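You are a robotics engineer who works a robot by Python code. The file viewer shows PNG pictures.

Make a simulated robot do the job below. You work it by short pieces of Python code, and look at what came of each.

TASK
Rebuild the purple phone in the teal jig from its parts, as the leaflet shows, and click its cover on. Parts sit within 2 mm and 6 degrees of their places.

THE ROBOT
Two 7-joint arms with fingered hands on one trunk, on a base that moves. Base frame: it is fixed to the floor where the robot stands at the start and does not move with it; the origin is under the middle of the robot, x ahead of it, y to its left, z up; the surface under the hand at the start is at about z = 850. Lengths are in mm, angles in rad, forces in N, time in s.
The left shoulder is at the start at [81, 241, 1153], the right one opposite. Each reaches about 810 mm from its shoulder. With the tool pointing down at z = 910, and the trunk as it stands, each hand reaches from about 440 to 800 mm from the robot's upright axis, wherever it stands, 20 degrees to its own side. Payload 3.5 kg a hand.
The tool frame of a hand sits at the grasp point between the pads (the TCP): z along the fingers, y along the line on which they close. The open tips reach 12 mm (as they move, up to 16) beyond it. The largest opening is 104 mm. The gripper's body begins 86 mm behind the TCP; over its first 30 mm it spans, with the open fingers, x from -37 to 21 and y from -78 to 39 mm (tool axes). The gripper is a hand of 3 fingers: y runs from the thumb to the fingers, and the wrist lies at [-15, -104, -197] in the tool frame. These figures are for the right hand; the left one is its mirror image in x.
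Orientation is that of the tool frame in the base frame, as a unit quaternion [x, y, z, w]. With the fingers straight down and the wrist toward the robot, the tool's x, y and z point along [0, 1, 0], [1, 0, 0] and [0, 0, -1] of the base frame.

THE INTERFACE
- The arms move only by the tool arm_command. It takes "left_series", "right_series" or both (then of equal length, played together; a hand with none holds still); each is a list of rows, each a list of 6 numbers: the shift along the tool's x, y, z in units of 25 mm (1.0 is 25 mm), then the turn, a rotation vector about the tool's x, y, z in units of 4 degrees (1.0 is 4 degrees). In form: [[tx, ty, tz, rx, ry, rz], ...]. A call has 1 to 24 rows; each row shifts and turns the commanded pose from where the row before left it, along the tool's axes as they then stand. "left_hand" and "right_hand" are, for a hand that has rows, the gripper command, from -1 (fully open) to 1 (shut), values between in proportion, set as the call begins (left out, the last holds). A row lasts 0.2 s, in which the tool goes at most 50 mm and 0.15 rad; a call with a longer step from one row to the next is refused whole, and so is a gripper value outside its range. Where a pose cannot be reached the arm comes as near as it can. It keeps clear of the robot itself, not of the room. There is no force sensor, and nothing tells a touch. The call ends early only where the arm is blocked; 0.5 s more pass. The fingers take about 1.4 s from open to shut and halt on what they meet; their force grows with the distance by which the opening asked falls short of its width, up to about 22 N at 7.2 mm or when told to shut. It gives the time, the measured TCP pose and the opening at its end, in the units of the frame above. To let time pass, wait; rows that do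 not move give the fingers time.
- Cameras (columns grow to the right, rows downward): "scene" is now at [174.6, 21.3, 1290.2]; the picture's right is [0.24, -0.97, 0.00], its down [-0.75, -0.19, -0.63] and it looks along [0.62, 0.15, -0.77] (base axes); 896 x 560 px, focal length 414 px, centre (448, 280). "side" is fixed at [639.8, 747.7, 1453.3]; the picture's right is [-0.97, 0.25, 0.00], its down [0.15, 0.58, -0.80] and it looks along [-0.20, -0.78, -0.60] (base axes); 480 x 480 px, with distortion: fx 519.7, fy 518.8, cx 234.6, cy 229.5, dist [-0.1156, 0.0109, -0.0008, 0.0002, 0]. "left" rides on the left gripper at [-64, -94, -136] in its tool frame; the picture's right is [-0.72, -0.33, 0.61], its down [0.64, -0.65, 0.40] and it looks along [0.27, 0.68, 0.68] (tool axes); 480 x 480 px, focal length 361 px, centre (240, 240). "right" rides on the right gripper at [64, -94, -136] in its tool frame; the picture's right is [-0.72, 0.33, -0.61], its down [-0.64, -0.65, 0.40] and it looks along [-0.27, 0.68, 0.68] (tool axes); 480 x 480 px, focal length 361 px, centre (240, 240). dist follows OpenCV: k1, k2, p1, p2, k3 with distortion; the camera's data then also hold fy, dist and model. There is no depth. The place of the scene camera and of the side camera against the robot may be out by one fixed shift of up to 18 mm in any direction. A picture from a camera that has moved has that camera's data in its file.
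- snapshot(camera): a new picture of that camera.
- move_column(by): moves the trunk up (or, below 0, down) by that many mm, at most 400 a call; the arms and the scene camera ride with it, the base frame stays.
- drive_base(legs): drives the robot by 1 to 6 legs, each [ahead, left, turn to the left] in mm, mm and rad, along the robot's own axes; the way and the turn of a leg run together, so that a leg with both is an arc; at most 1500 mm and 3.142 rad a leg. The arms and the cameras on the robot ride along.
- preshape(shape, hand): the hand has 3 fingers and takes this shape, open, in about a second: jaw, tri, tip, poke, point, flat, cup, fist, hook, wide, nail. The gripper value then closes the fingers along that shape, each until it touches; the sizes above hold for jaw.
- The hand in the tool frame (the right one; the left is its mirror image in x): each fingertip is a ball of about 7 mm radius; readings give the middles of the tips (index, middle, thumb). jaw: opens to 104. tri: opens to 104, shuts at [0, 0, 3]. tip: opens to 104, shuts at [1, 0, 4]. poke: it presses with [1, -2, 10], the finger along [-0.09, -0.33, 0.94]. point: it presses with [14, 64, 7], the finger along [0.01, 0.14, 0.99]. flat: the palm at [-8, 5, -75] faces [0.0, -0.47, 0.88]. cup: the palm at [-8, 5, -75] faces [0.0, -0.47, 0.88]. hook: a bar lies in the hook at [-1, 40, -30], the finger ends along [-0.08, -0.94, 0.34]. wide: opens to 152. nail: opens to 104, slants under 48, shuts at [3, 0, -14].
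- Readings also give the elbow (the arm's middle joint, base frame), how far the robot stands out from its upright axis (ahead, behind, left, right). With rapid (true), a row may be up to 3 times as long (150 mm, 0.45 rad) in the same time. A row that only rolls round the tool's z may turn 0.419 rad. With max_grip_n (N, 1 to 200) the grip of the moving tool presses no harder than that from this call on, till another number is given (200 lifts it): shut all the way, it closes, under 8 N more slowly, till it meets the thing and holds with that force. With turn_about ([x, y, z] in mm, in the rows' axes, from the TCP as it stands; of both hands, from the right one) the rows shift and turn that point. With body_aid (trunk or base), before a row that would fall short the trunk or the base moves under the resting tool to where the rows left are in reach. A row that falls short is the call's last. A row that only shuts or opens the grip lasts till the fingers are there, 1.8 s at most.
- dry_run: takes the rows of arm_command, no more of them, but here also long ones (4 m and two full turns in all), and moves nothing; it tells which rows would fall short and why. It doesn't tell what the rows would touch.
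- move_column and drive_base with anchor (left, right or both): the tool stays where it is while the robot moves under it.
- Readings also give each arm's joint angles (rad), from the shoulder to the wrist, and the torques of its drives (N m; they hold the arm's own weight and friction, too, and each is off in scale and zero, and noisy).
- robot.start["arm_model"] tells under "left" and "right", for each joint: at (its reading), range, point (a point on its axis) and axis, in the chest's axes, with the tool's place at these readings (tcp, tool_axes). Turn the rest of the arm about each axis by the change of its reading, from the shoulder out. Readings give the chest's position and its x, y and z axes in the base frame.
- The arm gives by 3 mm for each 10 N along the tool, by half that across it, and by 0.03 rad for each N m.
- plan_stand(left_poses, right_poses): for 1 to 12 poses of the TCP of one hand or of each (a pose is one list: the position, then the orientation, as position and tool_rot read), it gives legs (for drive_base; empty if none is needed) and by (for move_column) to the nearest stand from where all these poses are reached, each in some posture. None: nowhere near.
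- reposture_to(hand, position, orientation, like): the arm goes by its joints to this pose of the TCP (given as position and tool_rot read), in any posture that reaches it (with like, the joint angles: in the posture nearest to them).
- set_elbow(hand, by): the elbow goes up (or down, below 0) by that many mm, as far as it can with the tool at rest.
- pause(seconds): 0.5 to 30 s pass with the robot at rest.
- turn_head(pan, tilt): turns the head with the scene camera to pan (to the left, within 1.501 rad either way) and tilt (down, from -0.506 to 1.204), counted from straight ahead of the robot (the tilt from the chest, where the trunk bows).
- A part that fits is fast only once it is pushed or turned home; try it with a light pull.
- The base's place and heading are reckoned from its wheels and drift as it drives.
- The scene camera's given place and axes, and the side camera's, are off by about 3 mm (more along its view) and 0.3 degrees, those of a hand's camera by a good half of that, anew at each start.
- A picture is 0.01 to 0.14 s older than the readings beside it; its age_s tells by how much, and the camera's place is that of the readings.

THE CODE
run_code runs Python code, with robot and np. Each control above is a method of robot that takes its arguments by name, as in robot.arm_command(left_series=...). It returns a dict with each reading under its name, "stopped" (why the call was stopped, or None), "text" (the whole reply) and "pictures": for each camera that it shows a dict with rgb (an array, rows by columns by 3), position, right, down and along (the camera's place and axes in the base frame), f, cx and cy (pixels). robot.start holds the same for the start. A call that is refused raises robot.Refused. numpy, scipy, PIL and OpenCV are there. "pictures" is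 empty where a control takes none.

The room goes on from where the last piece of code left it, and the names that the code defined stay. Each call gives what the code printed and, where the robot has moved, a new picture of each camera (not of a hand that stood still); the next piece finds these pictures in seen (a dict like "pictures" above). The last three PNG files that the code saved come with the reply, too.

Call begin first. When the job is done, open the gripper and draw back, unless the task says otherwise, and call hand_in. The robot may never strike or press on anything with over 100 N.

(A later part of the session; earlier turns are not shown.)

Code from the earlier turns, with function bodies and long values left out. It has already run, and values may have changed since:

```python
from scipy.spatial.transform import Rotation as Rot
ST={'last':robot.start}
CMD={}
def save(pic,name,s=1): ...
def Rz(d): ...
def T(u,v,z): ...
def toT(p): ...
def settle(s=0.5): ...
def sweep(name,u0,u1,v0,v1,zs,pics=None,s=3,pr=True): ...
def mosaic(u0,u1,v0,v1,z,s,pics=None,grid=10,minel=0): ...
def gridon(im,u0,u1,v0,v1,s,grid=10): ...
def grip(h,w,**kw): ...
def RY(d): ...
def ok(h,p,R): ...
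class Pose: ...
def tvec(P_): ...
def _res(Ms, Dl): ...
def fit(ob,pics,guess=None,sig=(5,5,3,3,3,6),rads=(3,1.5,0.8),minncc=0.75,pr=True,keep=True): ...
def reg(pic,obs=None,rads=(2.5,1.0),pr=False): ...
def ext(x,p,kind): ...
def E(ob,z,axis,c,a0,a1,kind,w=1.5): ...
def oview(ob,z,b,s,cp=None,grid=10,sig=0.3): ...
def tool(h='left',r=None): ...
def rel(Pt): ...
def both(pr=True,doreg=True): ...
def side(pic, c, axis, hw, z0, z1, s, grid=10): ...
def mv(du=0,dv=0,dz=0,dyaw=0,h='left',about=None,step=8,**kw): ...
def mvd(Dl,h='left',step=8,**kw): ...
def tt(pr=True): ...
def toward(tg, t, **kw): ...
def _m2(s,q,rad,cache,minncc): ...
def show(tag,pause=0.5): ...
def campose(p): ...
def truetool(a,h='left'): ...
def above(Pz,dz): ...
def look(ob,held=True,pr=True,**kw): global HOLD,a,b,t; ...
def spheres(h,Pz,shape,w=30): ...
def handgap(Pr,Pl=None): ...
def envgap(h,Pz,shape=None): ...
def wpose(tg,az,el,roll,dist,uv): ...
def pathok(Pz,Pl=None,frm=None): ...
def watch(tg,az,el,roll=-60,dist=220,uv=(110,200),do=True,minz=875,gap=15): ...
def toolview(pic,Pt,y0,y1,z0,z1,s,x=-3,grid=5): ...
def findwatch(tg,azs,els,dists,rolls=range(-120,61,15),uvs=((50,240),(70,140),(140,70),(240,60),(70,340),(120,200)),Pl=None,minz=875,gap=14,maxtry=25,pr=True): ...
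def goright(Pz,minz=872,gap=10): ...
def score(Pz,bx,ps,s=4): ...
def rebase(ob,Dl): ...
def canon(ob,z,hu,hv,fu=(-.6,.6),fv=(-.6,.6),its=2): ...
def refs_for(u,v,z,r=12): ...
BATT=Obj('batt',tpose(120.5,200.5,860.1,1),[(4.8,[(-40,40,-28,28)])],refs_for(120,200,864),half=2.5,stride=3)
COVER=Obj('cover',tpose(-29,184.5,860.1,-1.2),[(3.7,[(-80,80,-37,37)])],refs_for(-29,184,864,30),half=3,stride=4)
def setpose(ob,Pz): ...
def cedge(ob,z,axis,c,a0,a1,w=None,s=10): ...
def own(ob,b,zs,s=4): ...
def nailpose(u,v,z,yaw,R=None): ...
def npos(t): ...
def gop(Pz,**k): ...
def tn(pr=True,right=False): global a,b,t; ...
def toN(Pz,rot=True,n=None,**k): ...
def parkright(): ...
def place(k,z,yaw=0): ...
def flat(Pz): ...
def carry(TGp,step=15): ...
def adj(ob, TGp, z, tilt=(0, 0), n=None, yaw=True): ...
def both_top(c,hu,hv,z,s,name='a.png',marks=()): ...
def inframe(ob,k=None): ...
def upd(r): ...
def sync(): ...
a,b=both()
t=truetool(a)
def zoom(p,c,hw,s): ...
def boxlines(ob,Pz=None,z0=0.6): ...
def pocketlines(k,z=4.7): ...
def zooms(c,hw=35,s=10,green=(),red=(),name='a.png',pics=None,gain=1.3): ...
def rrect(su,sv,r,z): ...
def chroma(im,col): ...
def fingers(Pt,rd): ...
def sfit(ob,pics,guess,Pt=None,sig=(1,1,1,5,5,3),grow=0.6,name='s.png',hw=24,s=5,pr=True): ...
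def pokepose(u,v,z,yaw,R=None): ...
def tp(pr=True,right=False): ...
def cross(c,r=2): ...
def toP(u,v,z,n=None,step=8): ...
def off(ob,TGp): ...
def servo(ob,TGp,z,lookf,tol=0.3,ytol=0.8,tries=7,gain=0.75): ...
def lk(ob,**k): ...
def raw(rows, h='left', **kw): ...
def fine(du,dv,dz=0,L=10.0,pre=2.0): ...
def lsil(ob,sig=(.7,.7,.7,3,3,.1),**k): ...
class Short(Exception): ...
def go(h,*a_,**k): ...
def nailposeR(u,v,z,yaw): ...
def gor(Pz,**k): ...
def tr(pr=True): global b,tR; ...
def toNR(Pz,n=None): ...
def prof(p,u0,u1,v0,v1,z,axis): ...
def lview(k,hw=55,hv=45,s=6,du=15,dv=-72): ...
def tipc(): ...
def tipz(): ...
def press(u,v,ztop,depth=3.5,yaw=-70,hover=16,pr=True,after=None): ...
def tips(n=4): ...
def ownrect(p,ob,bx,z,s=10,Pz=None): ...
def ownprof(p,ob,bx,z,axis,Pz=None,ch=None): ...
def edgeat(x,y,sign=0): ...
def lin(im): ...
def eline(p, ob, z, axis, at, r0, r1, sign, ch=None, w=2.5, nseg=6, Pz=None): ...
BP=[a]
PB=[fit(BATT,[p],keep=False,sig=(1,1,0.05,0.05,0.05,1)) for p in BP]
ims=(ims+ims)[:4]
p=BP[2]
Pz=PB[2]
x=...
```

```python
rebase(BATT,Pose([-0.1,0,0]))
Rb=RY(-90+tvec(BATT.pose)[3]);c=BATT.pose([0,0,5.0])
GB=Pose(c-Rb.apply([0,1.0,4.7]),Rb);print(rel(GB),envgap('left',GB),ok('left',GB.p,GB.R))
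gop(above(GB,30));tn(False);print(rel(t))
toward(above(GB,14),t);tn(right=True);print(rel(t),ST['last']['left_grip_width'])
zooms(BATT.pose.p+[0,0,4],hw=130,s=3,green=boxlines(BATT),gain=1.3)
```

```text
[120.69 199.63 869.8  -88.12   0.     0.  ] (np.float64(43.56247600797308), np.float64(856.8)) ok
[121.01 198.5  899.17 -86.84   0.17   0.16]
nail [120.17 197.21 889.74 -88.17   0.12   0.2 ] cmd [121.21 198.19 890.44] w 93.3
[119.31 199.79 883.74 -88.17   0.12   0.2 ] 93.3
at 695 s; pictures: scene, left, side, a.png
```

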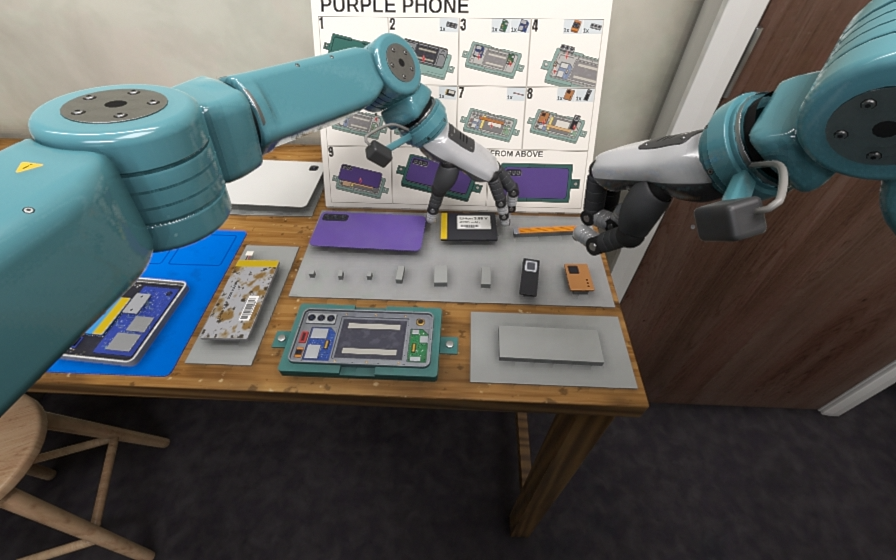

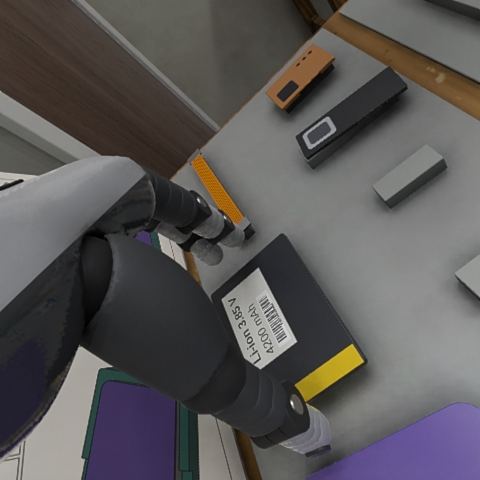

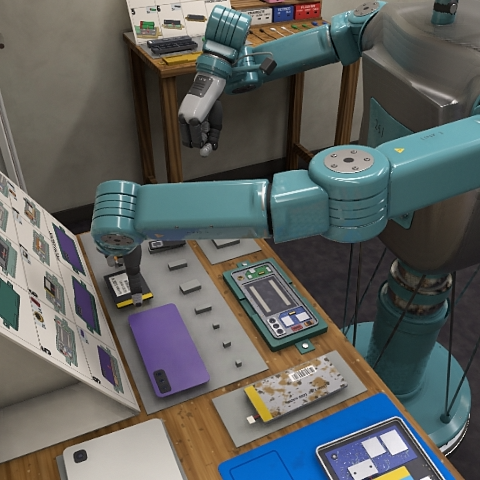

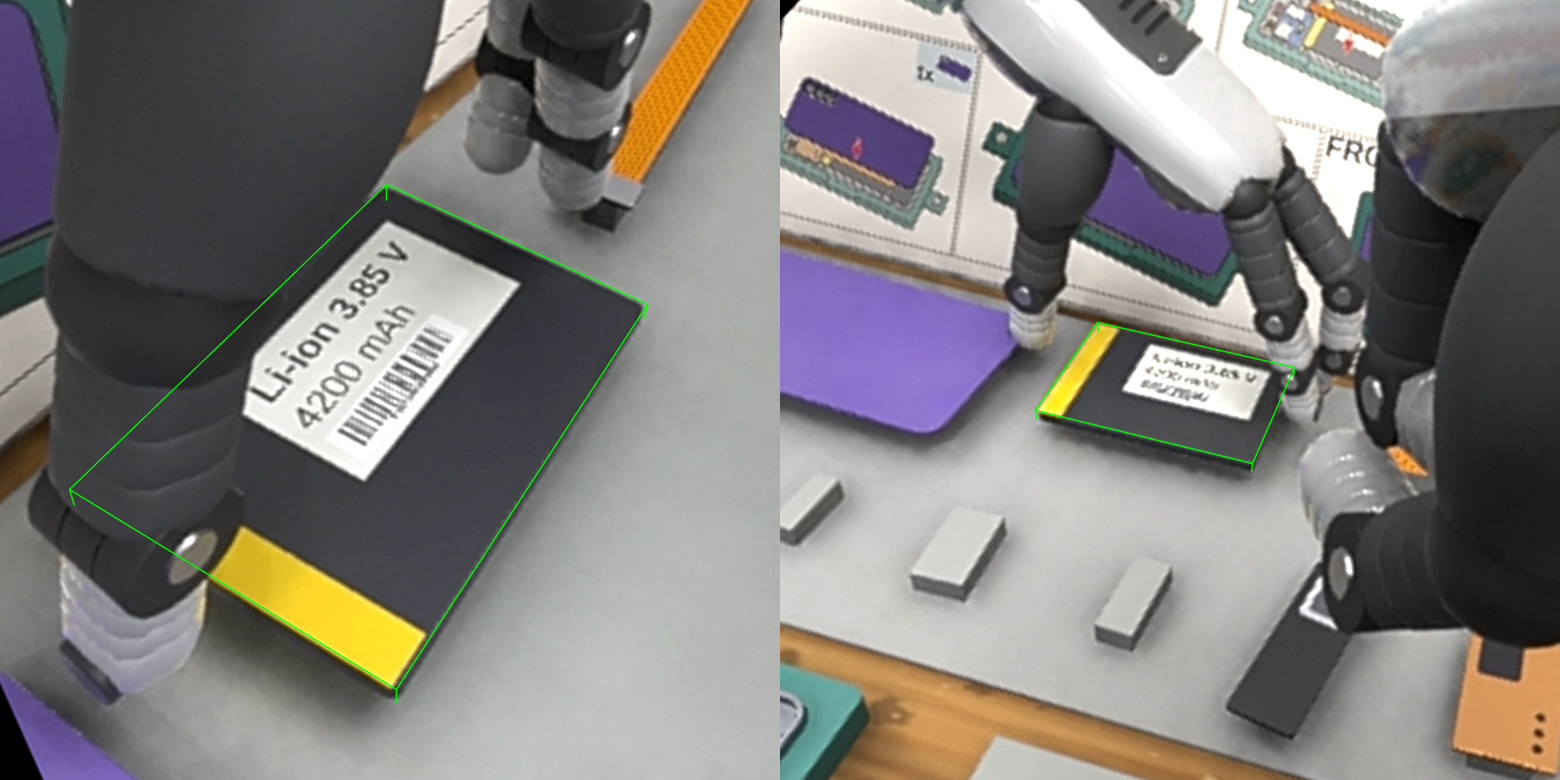

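```python
grip('left',89.5)
toward(above(GB,8),t);tn(False);print(rel(t),ST['last']['left_grip_width'])
toward(above(GB,0),t,n=3);tn(right=True);print(rel(t),ST['last']['left_fingertips'])
fit(BATT,[a,b],keep=False);fit(COVER,[a,b],keep=False)
zooms(BATT.pose.p+[0,0,4],hw=130,s=3,green=boxlines(BATT),gain=1.3)
```

```text
[121.04 199.62 877.87 -88.19  -0.31  -0.36] 89.8
nail [120.76 197.31 876.02 -88.15   0.14   0.18] cmd [122.22 198.03 876.42] w 89.8
[119.89 199.9  870.03 -88.15   0.14   0.18] [[-5.8, 52.2, 4.2], [10.5, 51.3, 3.8], [0.0, -53.1, 2.2]]
batt u 121.24 v 200.34 z 859.43 yaw 1.75 rotV -0.33 rotU 0.35 | n [190, 279] inl 412 med 0.11 sd [0.03 0.05 0.05 0.14 0.1  0.1 ]
cover u -28.51 v 185.46 z 859.69 yaw -2.04 rotV -0.18 rotU 0.46 | n [10, 119] inl 96 med 0.18 sd [0.13 0.18 0.16 0.12 0.08 0.09]
at 698 s; pictures: scene, left, side, a.png
```

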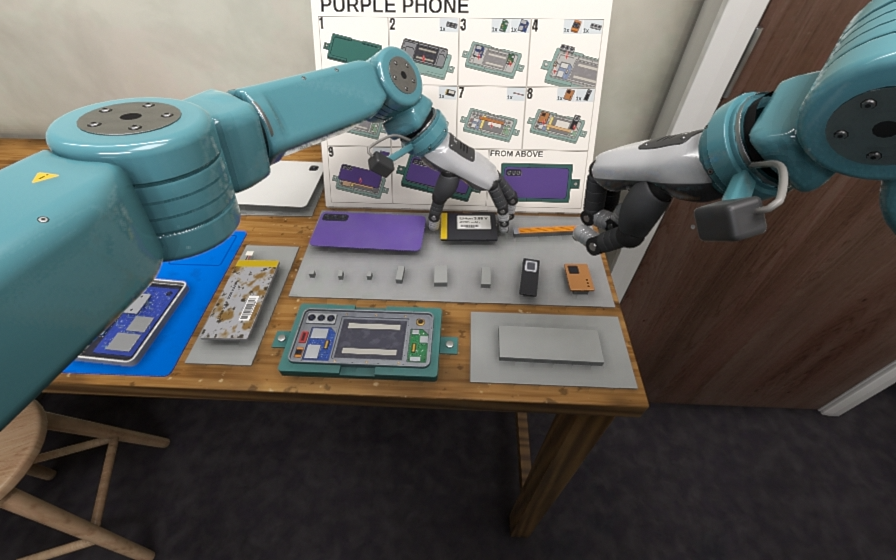

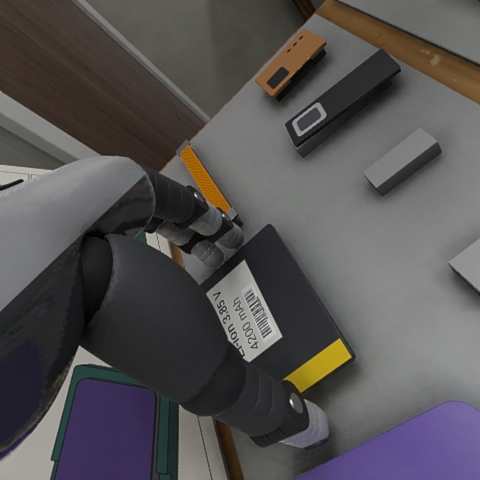

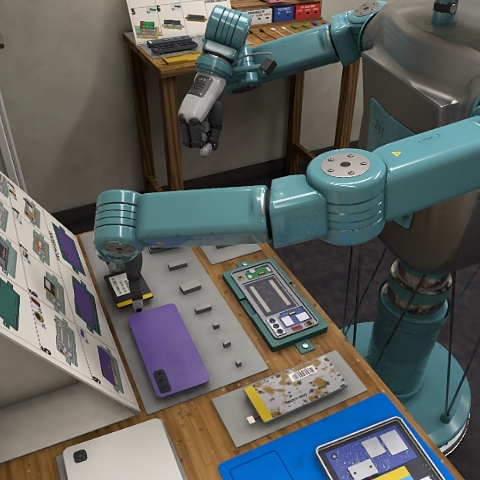

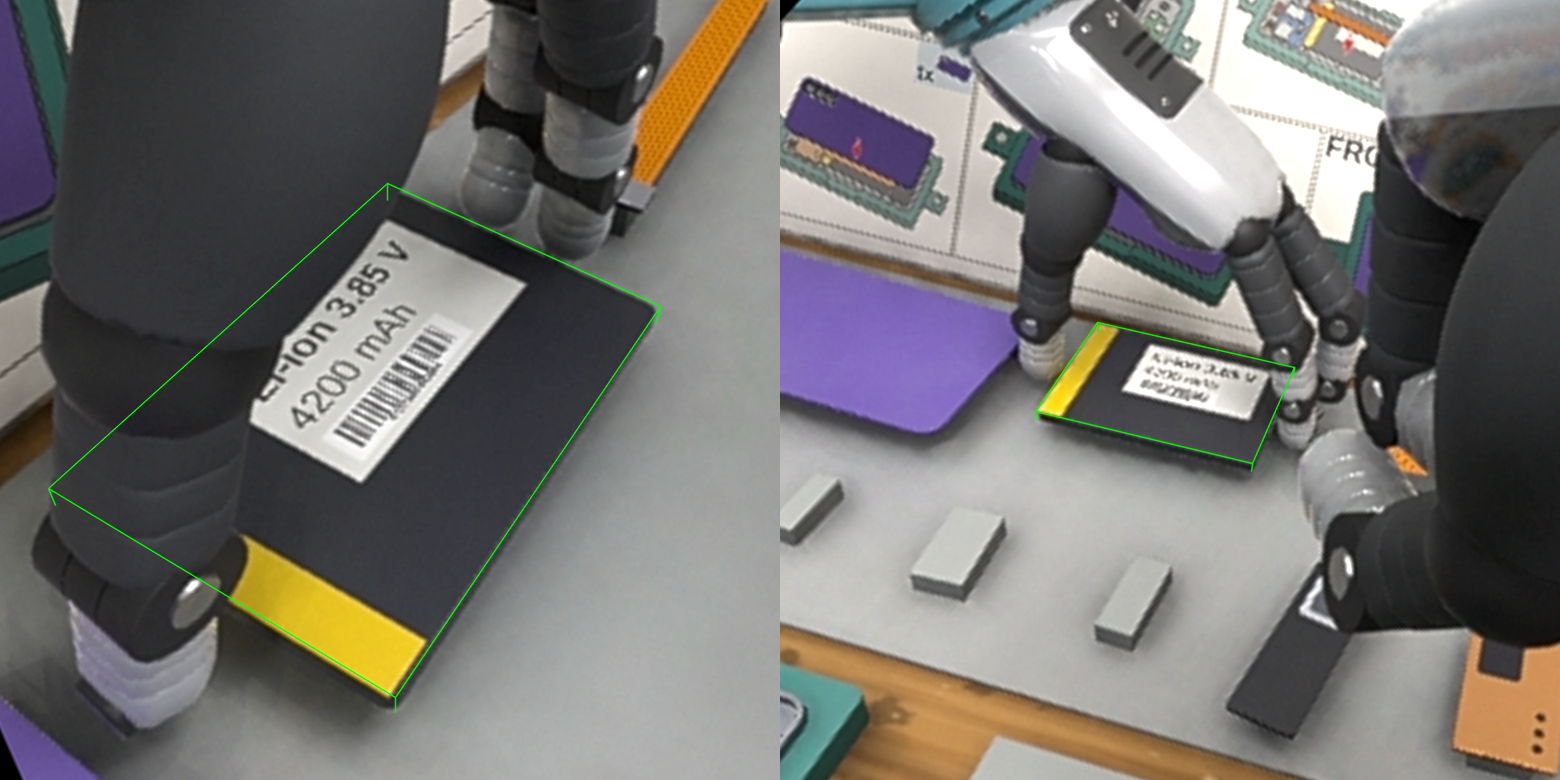

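```python
raw([[0,0,1.04,0,0,0]])
r=grip('left',70,max_grip_n=8);settle();print(ST['last']['left_grip_width'],ST['last']['left_fingertips'])
look(BATT,held=False);HOLD=t.inv()*BATT.pose;print('hold',HOLD.p)
raw([[0,0,-4,0,0,0],[0,0,-4,0,0,0]])
look(BATT);print('hold',HOLD.p,(HOLD.R*Rot.from_euler('x',0)).as_euler('ZYX',degrees=True))
zooms(BATT.pose.p+[0,0,4],hw=130,s=3,green=boxlines(BATT),gain=1.3)
```

```text
82.1 [[-7.0, 45.6, 3.7], [11.6, 47.1, 3.8], [-0.3, -48.1, 3.1]]
batt u 121.01 v 199.56 z 860.09 yaw 1.91 rotV 0.02 rotU 0.14 | n [188, 273] inl 389 med 0.09 sd [0.03 0.05 0.05 0.13 0.1  0.1 ]
   tool [120.94 199.77 868.72 -88.2    0.21   0.15] cmd [121.39 200.62 869.38] w 82.1
hold [-0.24  0.05  8.63]
batt u 120.90 v 199.64 z 867.54 yaw 1.94 rotV 0.16 rotU 0.52 | n [187, 273] inl 402 med 0.08 sd [0.03 0.05 0.05 0.12 0.1  0.1 ]
   tool [120.83 199.82 876.29 -88.18   0.17   0.14] cmd [121.39 200.62 877.38] w 82.1
hold [-0.21  0.05  8.75] [  89.88   -0.3  -179.66]
at 702 s; pictures: scene, left, side, a.png
```

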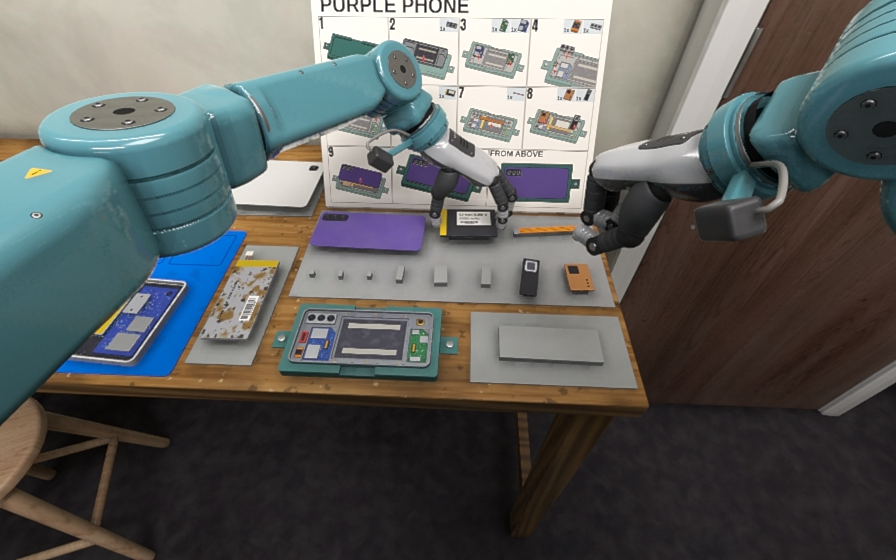

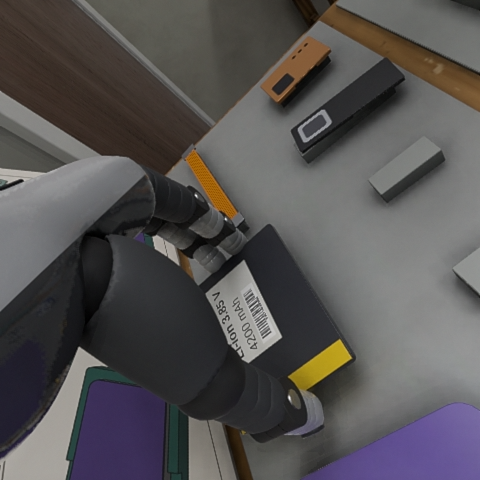

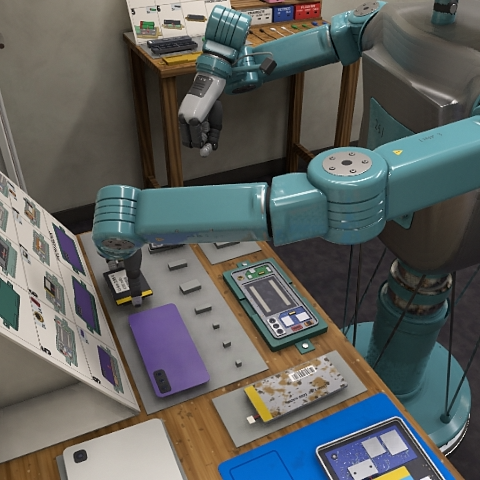

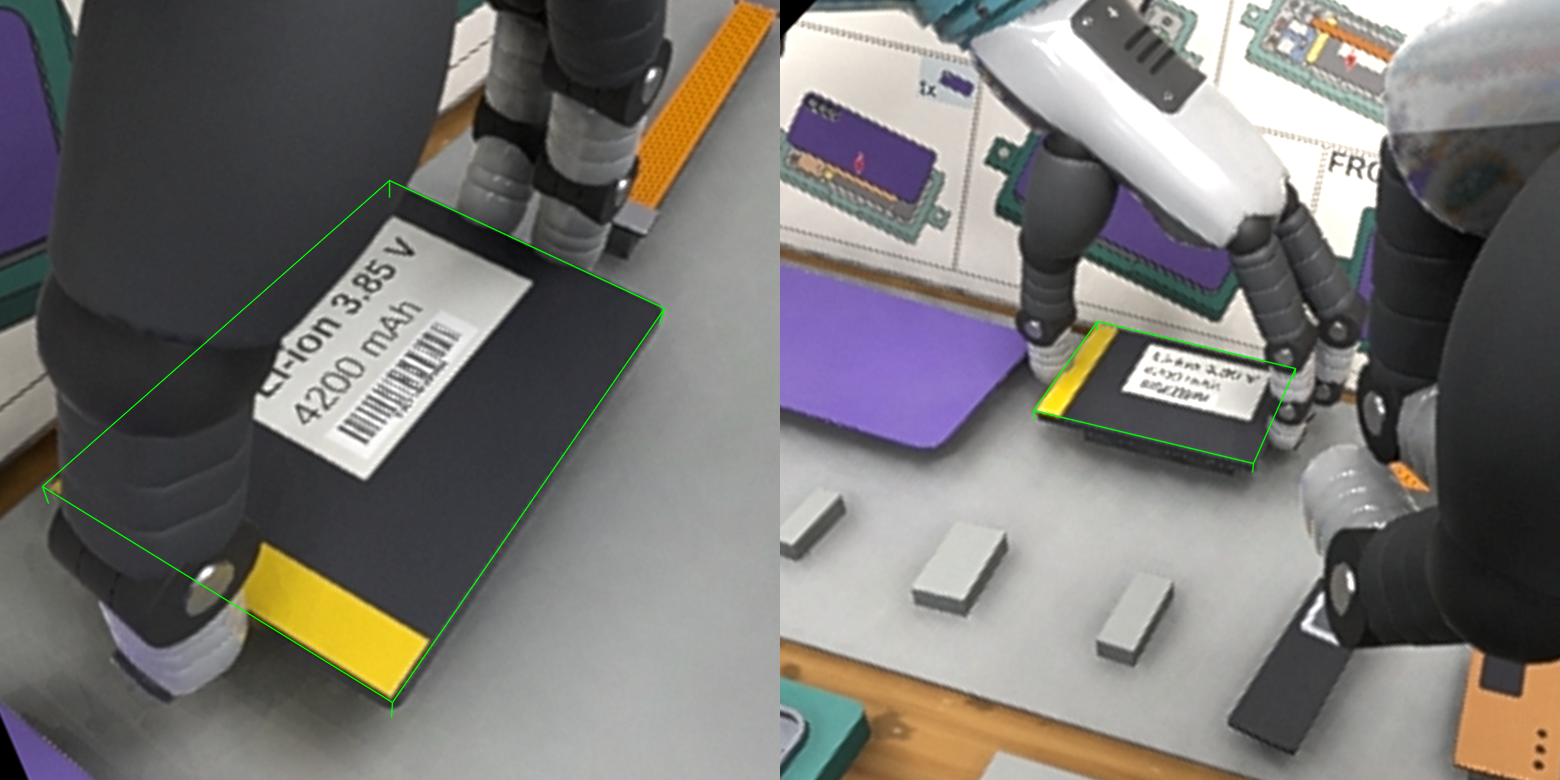

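```python
mv(dz=25,step=10);tn(False)
TG=flat(place('batt',2.5));print(TG)
q=above(TG,35)*HOLD.inv();print(rel(q),ok('left',q.p,q.R))
carry(above(TG,40),step=18);tn(False)
qf=above(TG,6)*HOLD.inv()
W=findwatch(TG.p+[0,0,4],[25,15,35,45],[40,48,33],[190,220,250],uvs=((120,200),(130,130),(110,330),(150,90)),Pl=[qf,above(qf,40)],minz=885)
print(goright(W))
carry(above(TG,14),step=10)
look(BATT);print('hold',HOLD.p)
zooms(BATT.pose.p,hw=130,s=3,green=boxlines(BATT),red=pocketlines('batt'),gain=1.3)
```

```text
u 7.43 v -5.25 z 858.40 yaw -0.00 rotV 0.00 rotU 0.00
[  7.34  -4.98 902.15 -90.12  -0.34   0.3 ] ok
view (25, 40, -120, 250, (110, 330)) [ -5.01 -52.11 946.71] gap 15
True
batt u 7.35 v -5.13 z 872.75 yaw -0.55 rotV -0.06 rotU -0.23 | n [202, 308] inl 476 med 0.06 sd [0.03 0.04 0.03 0.09 0.08 0.09]
   tool [  7.65  -5.35 881.07 -90.48  -0.09   0.28] cmd [  4.47  -1.89 882.97] w 82.1
hold [ 0.23 -0.35  8.32]
at 713 s; pictures: scene, right, left, side, a.png
```

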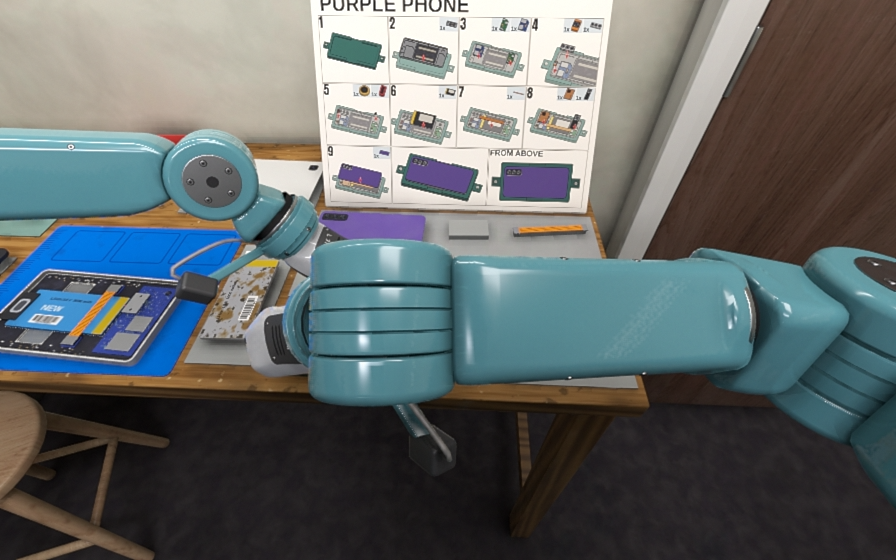

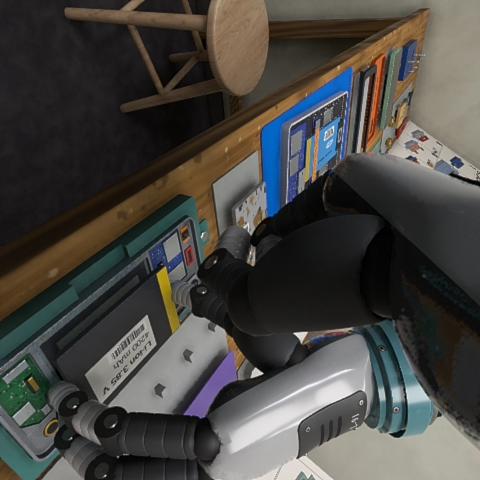

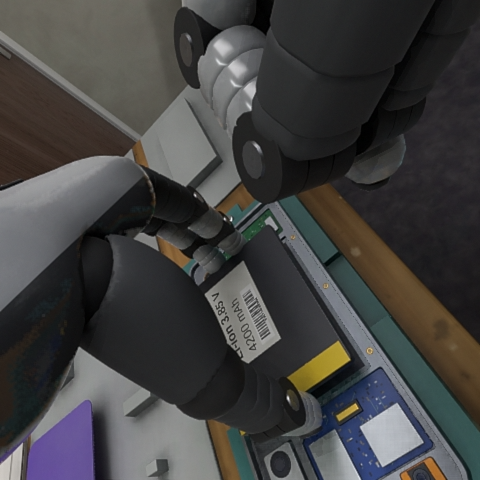

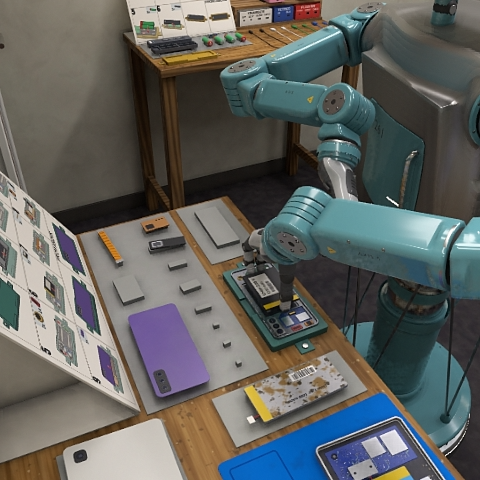

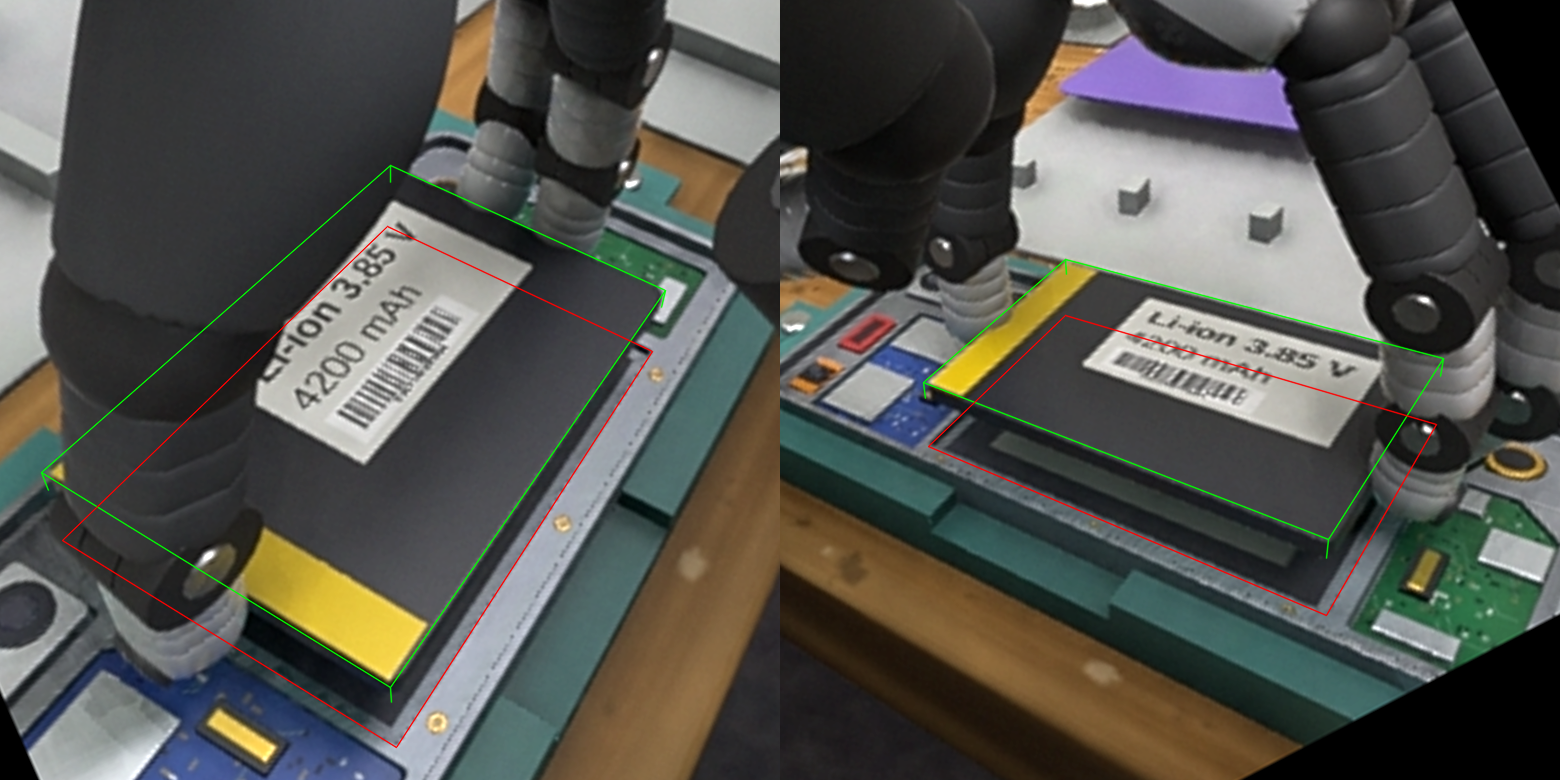

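```python
raw([[0,0,3.1,0,0,-0.55],[0,0,3.1,0,0,0]])
look(BATT);print(off(BATT,TG))
```

```text
batt u 6.40 v -5.29 z 866.29 yaw 0.13 rotV 0.00 rotU 0.56 | n [203, 309] inl 479 med 0.06 sd [0.03 0.04 0.04 0.1  0.08 0.09]
   tool [  6.5   -5.17 875.09 -89.67  -0.16   0.28] cmd [  4.48  -1.93 876.77] w 82.5
(np.float64(-1.033656983172591), np.float64(-0.04147561154076129), np.float64(0.13306435994633148))
at 714 s; pictures: scene, left, side
```

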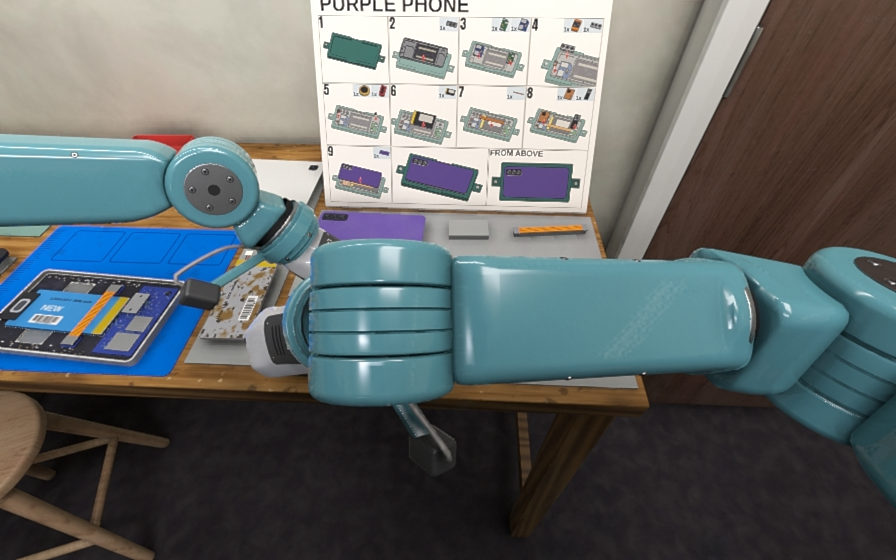

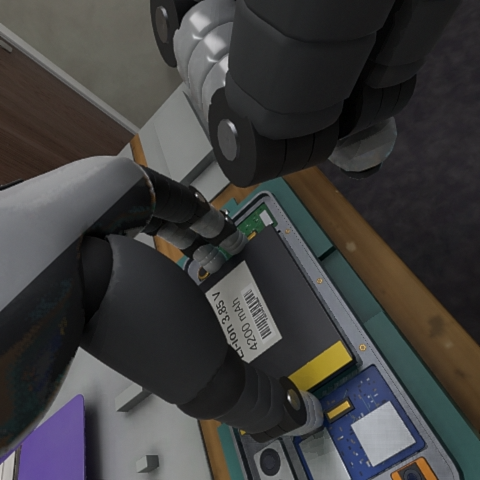

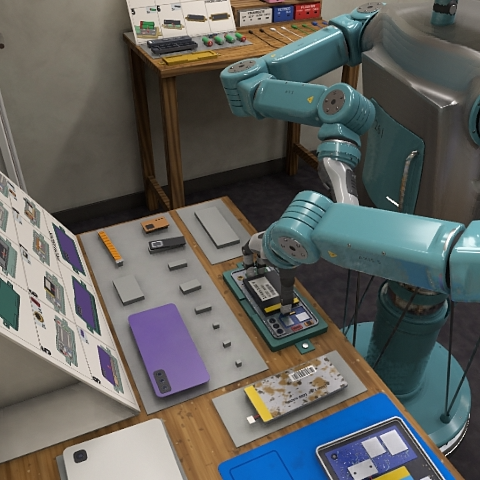

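```python
look(BATT);print(np.round(off(BATT,TG),2))
raw([[0,1.04,0,0,0,0]])
look(BATT);print(np.round(off(BATT,TG),2))
raw([[0,0,1.04,0,0,0]])
look(BATT);print(np.round(off(BATT,TG),2))
zooms(BATT.pose.p,hw=130,s=3,green=boxlines(BATT),red=pocketlines('batt'),gain=1.3)
```

```text
batt u 6.41 v -5.25 z 866.37 yaw 0.15 rotV 0.00 rotU 0.54 | n [203, 305] inl 476 med 0.06 sd [0.03 0.04 0.04 0.1  0.08 0.09]
   tool [  6.49  -5.15 875.2  -89.64  -0.16   0.26] cmd [  4.48  -1.93 876.77] w 82.5
[-1.03  0.    0.15]
batt u 7.44 v -5.19 z 866.14 yaw 0.11 rotV 0.01 rotU 0.55 | n [204, 310] inl 481 med 0.05 sd [0.03 0.04 0.04 0.1  0.08 0.09]
   tool [  7.55  -5.09 874.93 -89.67  -0.11   0.26] cmd [  5.52  -1.94 876.77] w 82.5
[0.   0.06 0.11]
batt u 7.52 v -5.14 z 865.66 yaw 0.13 rotV -0.07 rotU 0.77 | n [203, 308] inl 477 med 0.05 sd [0.03 0.04 0.04 0.1  0.08 0.09]
   tool [  7.64  -5.06 874.39 -89.69  -0.12   0.35] cmd [  5.52  -1.95 875.73] w 82.5
[0.09 0.11 0.13]
at 717 s; pictures: scene, side, a.png
```

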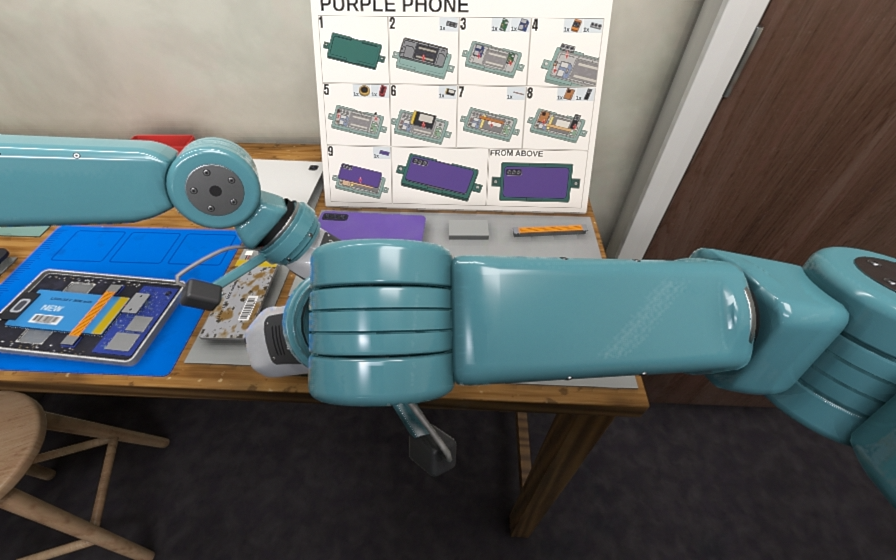

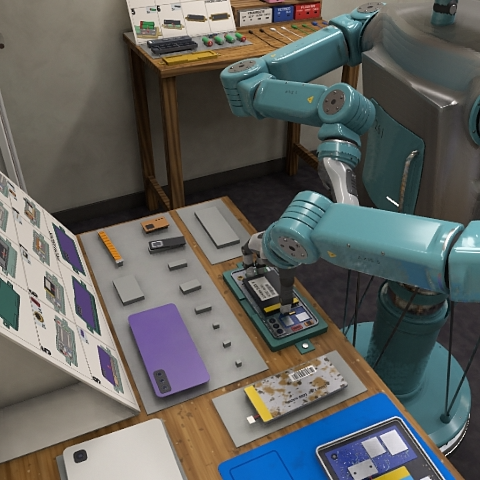

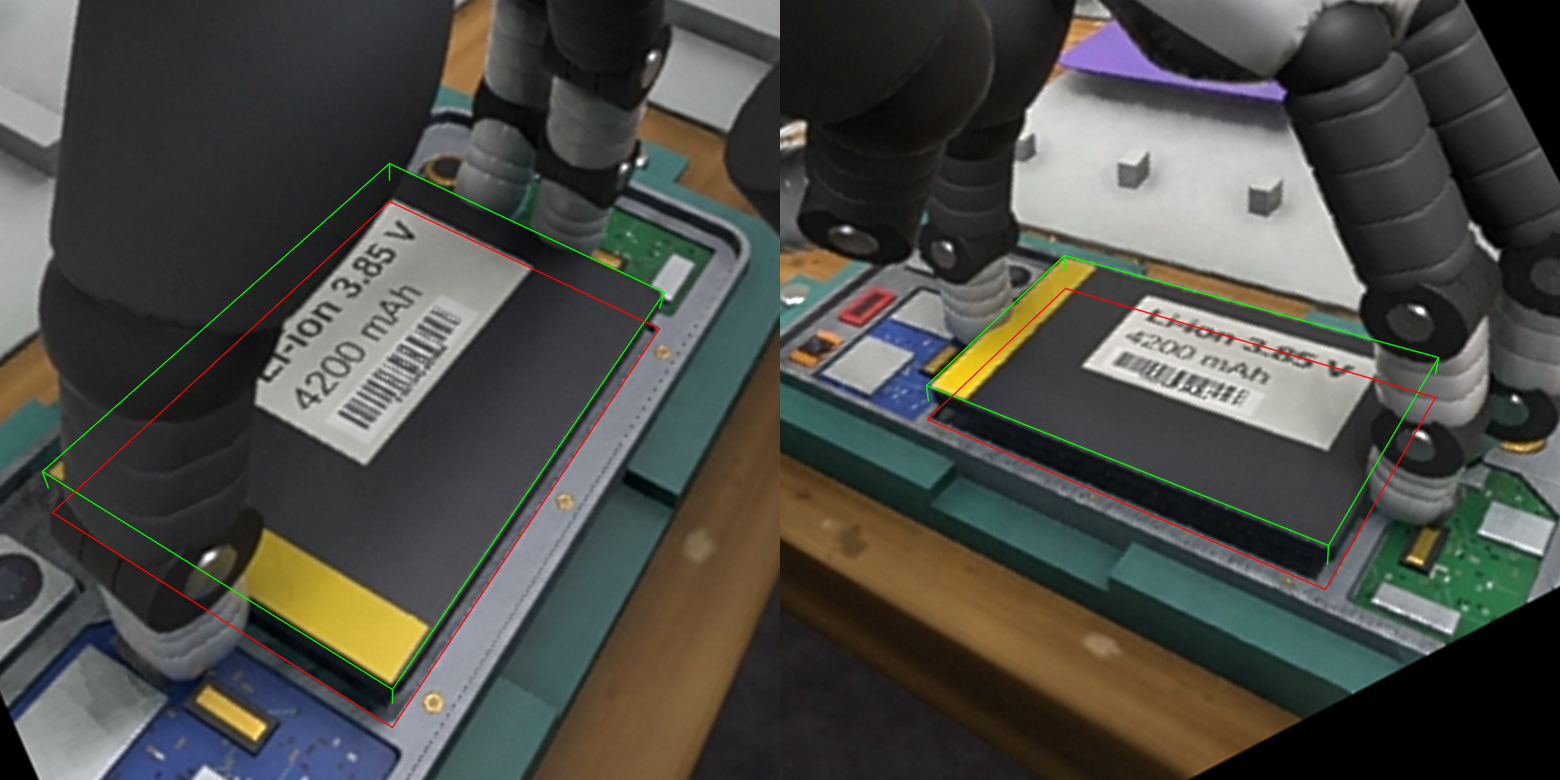

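```python
r=grip('left',89);settle(0.5);print(ST['last']['left_grip_width'])
raw([[0,0,-8,0,0,0],[0,0,-8,0,0,0]])
tn(right=True)
f=fit(BATT,[a,b],guess=TG);inframe(BATT,'batt')
zooms(BATT.pose.p,hw=130,s=3,green=boxlines(BATT),red=pocketlines('batt'),gain=1.3)
```

```text
87.0
nail [  8.28  -7.81 895.66 -89.66  -0.19   0.31] cmd [  6.25  -4.43 897.74] w 89.9
batt u 6.66 v -4.98 z 858.04 yaw -0.29 rotV 0.05 rotU -0.28 | n [264, 312] inl 550 med 0.08 sd [0.03 0.04 0.04 0.09 0.08 0.09]
batt in frame [8.09 0.29 2.15] ypr [-0.29  0.08 -0.34] off [-0.78  0.27]
at 719 s; pictures: scene, left, side, a.png
```

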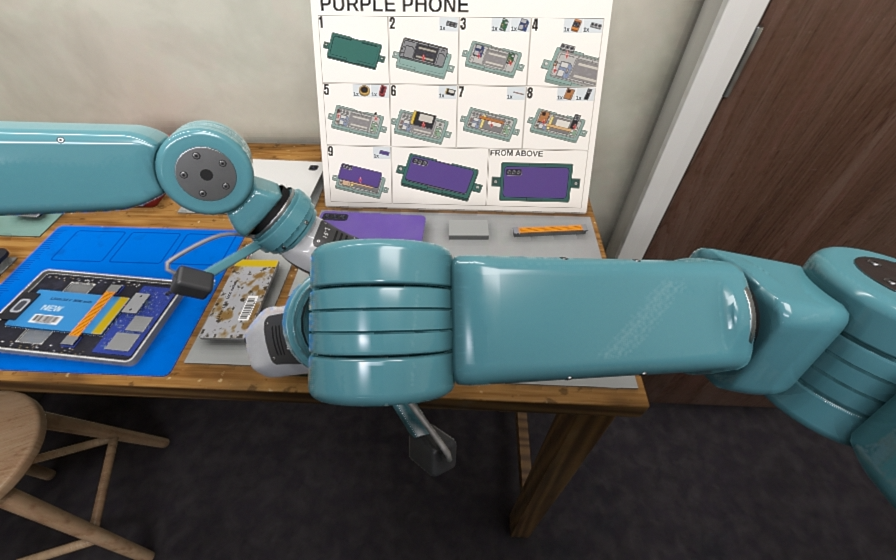

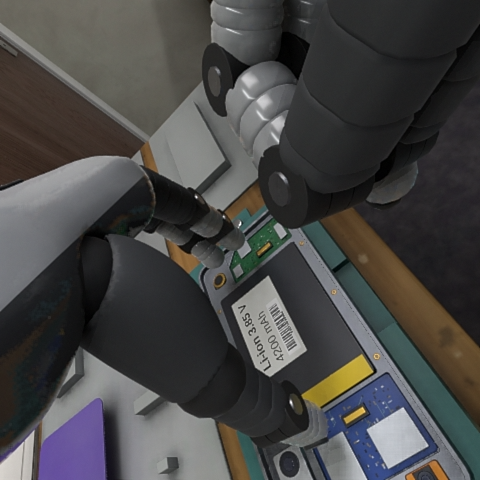

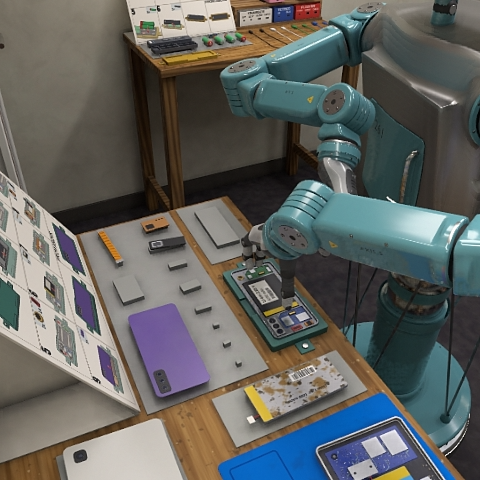

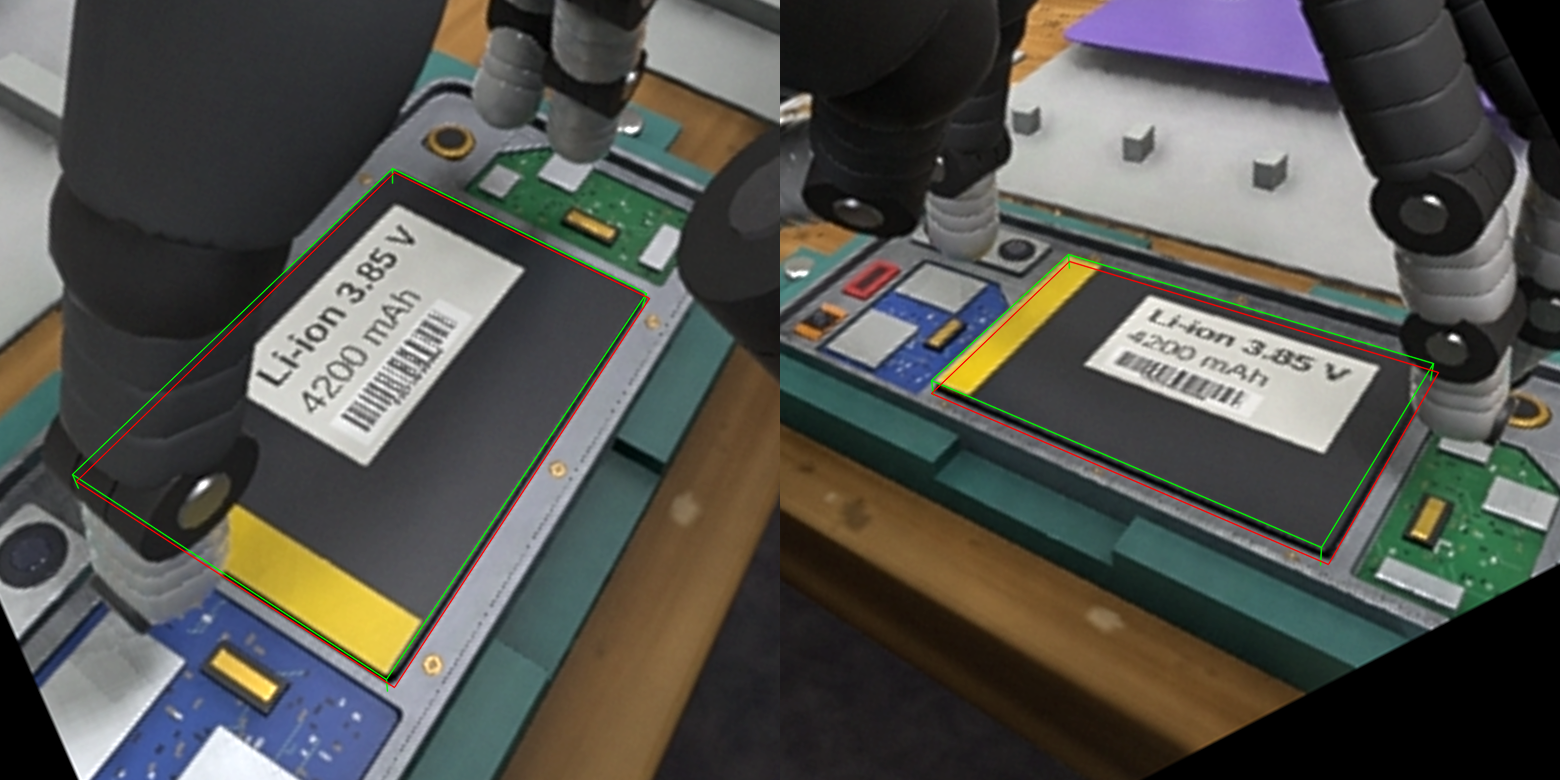

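```python
print(handgap(Pose(*CMD['right'])))
print(parkright());print(toT(CMD['right'][0]))
mv(dz=25,step=12)
upd(robot.preshape(shape='poke',hand='left'))
press(7,-5,863.2,depth=3)
mv(dz=30,step=15)
tn(right=True)
f=fit(BATT,[a,b]);inframe(BATT,'batt')
```

```text
16.87546424667285
True
[ 250.   10. 1000.]
pressed at [  8.55  -4.02 863.31] top 863.2 cmd z 860.8 dtq [-3.   0.3 -3. ]
nail [  8.1   -4.49 925.93 -69.22   0.04  -0.06] cmd [  6.09  -1.57 926.78] w 0.0
batt u 6.56 v -5.04 z 858.62 yaw -0.53 rotV -0.06 rotU -1.16 | n [308, 34] inl 329 med 0.06 sd [0.06 0.09 0.17 0.23 0.24 0.11]
batt in frame [8.   0.23 2.72] ypr [-0.53 -0.03 -1.23] off [-0.87  0.2 ]
at 733 s; pictures: scene, right, left, side
```

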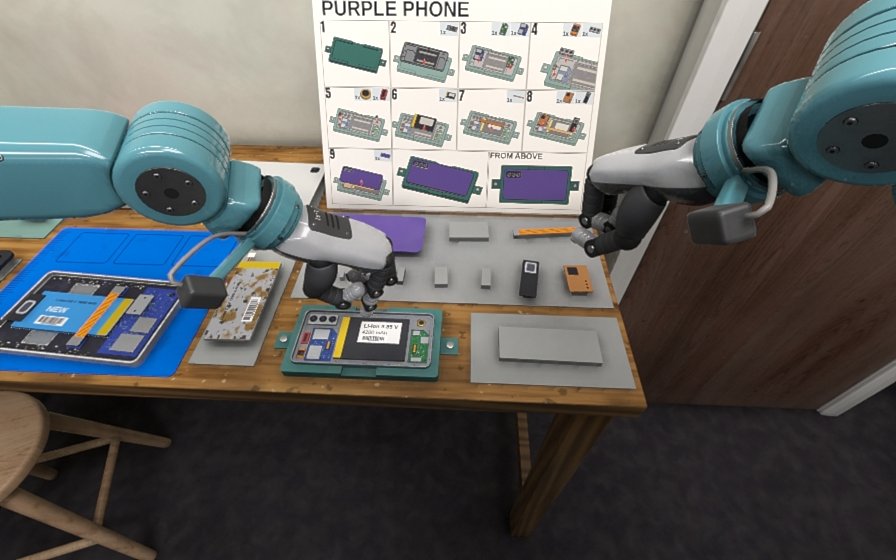

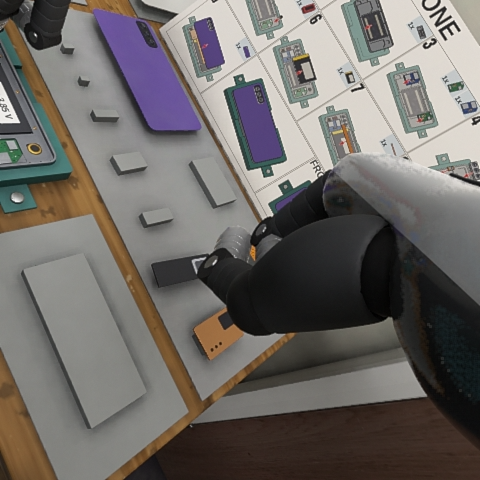

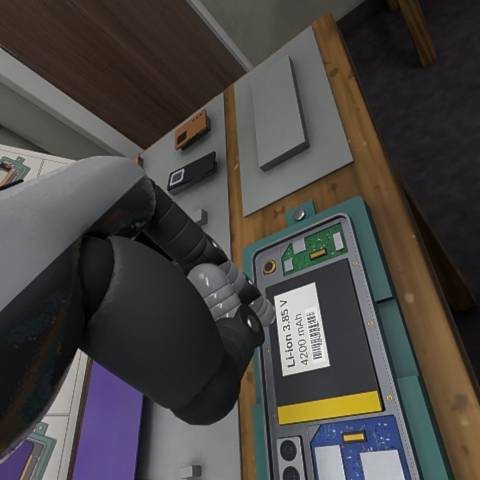

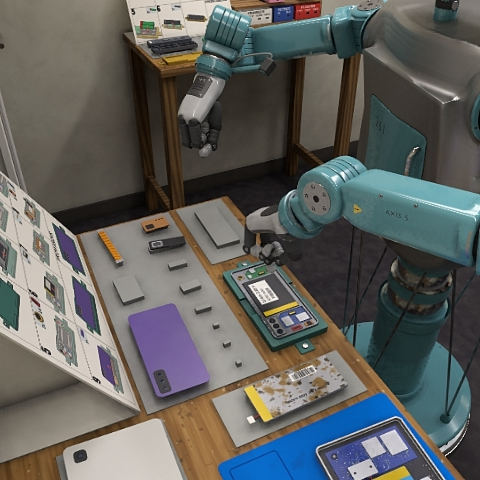

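```python
FP2=[a]
for (u,v,z,yaw) in [(-20,45,895,-90),(60,45,895,-70),(30,55,895,-20),(-20,50,895,10),(20,30,895,25)]:
    q=pokepose(u,v,z,yaw)
    if ok('left',q.p,q.R)!='ok': print('skip',u,v);continue
    gop(q);tn(False);FP2.append(a)
f=fit(BATT,FP2);inframe(BATT,'batt')
zs=np.arange(859,867,0.1)
sweep('yellow near',-33,-22,-33,-25,zs,FP2)
sweep('yellow far',-33,-22,14,23,zs,FP2)
sweep('label NL',-14,0,-15,-2,zs,FP2)
sweep('label NR',32,44,-15,-5,zs,FP2)
sweep('label FR',30,44,10,22,zs,FP2)
save(mosaic(-90,90,-50,40,863,7,pics=FP2),'b.png')
```

```text
batt u 6.72 v -5.10 z 858.30 yaw -0.35 rotV -0.04 rotU -0.80 | n [308, 298, 192, 199, 264, 255] inl 1296 med 0.11 sd [0.02 0.03 0.04 0.17 0.08 0.06]
batt in frame [8.15 0.17 2.4 ] ypr [-0.35 -0.01 -0.86] off [-0.72  0.15]
yellow near 3 z=862.80 ncc 0.97
yellow far 3 z=863.00 ncc 0.98
label NL 4 z=863.10 ncc 0.96
label NR 6 z=863.20 ncc 0.98
label FR 4 z=863.10 ncc 0.98
at 742 s; pictures: scene, left, side, b.png
```

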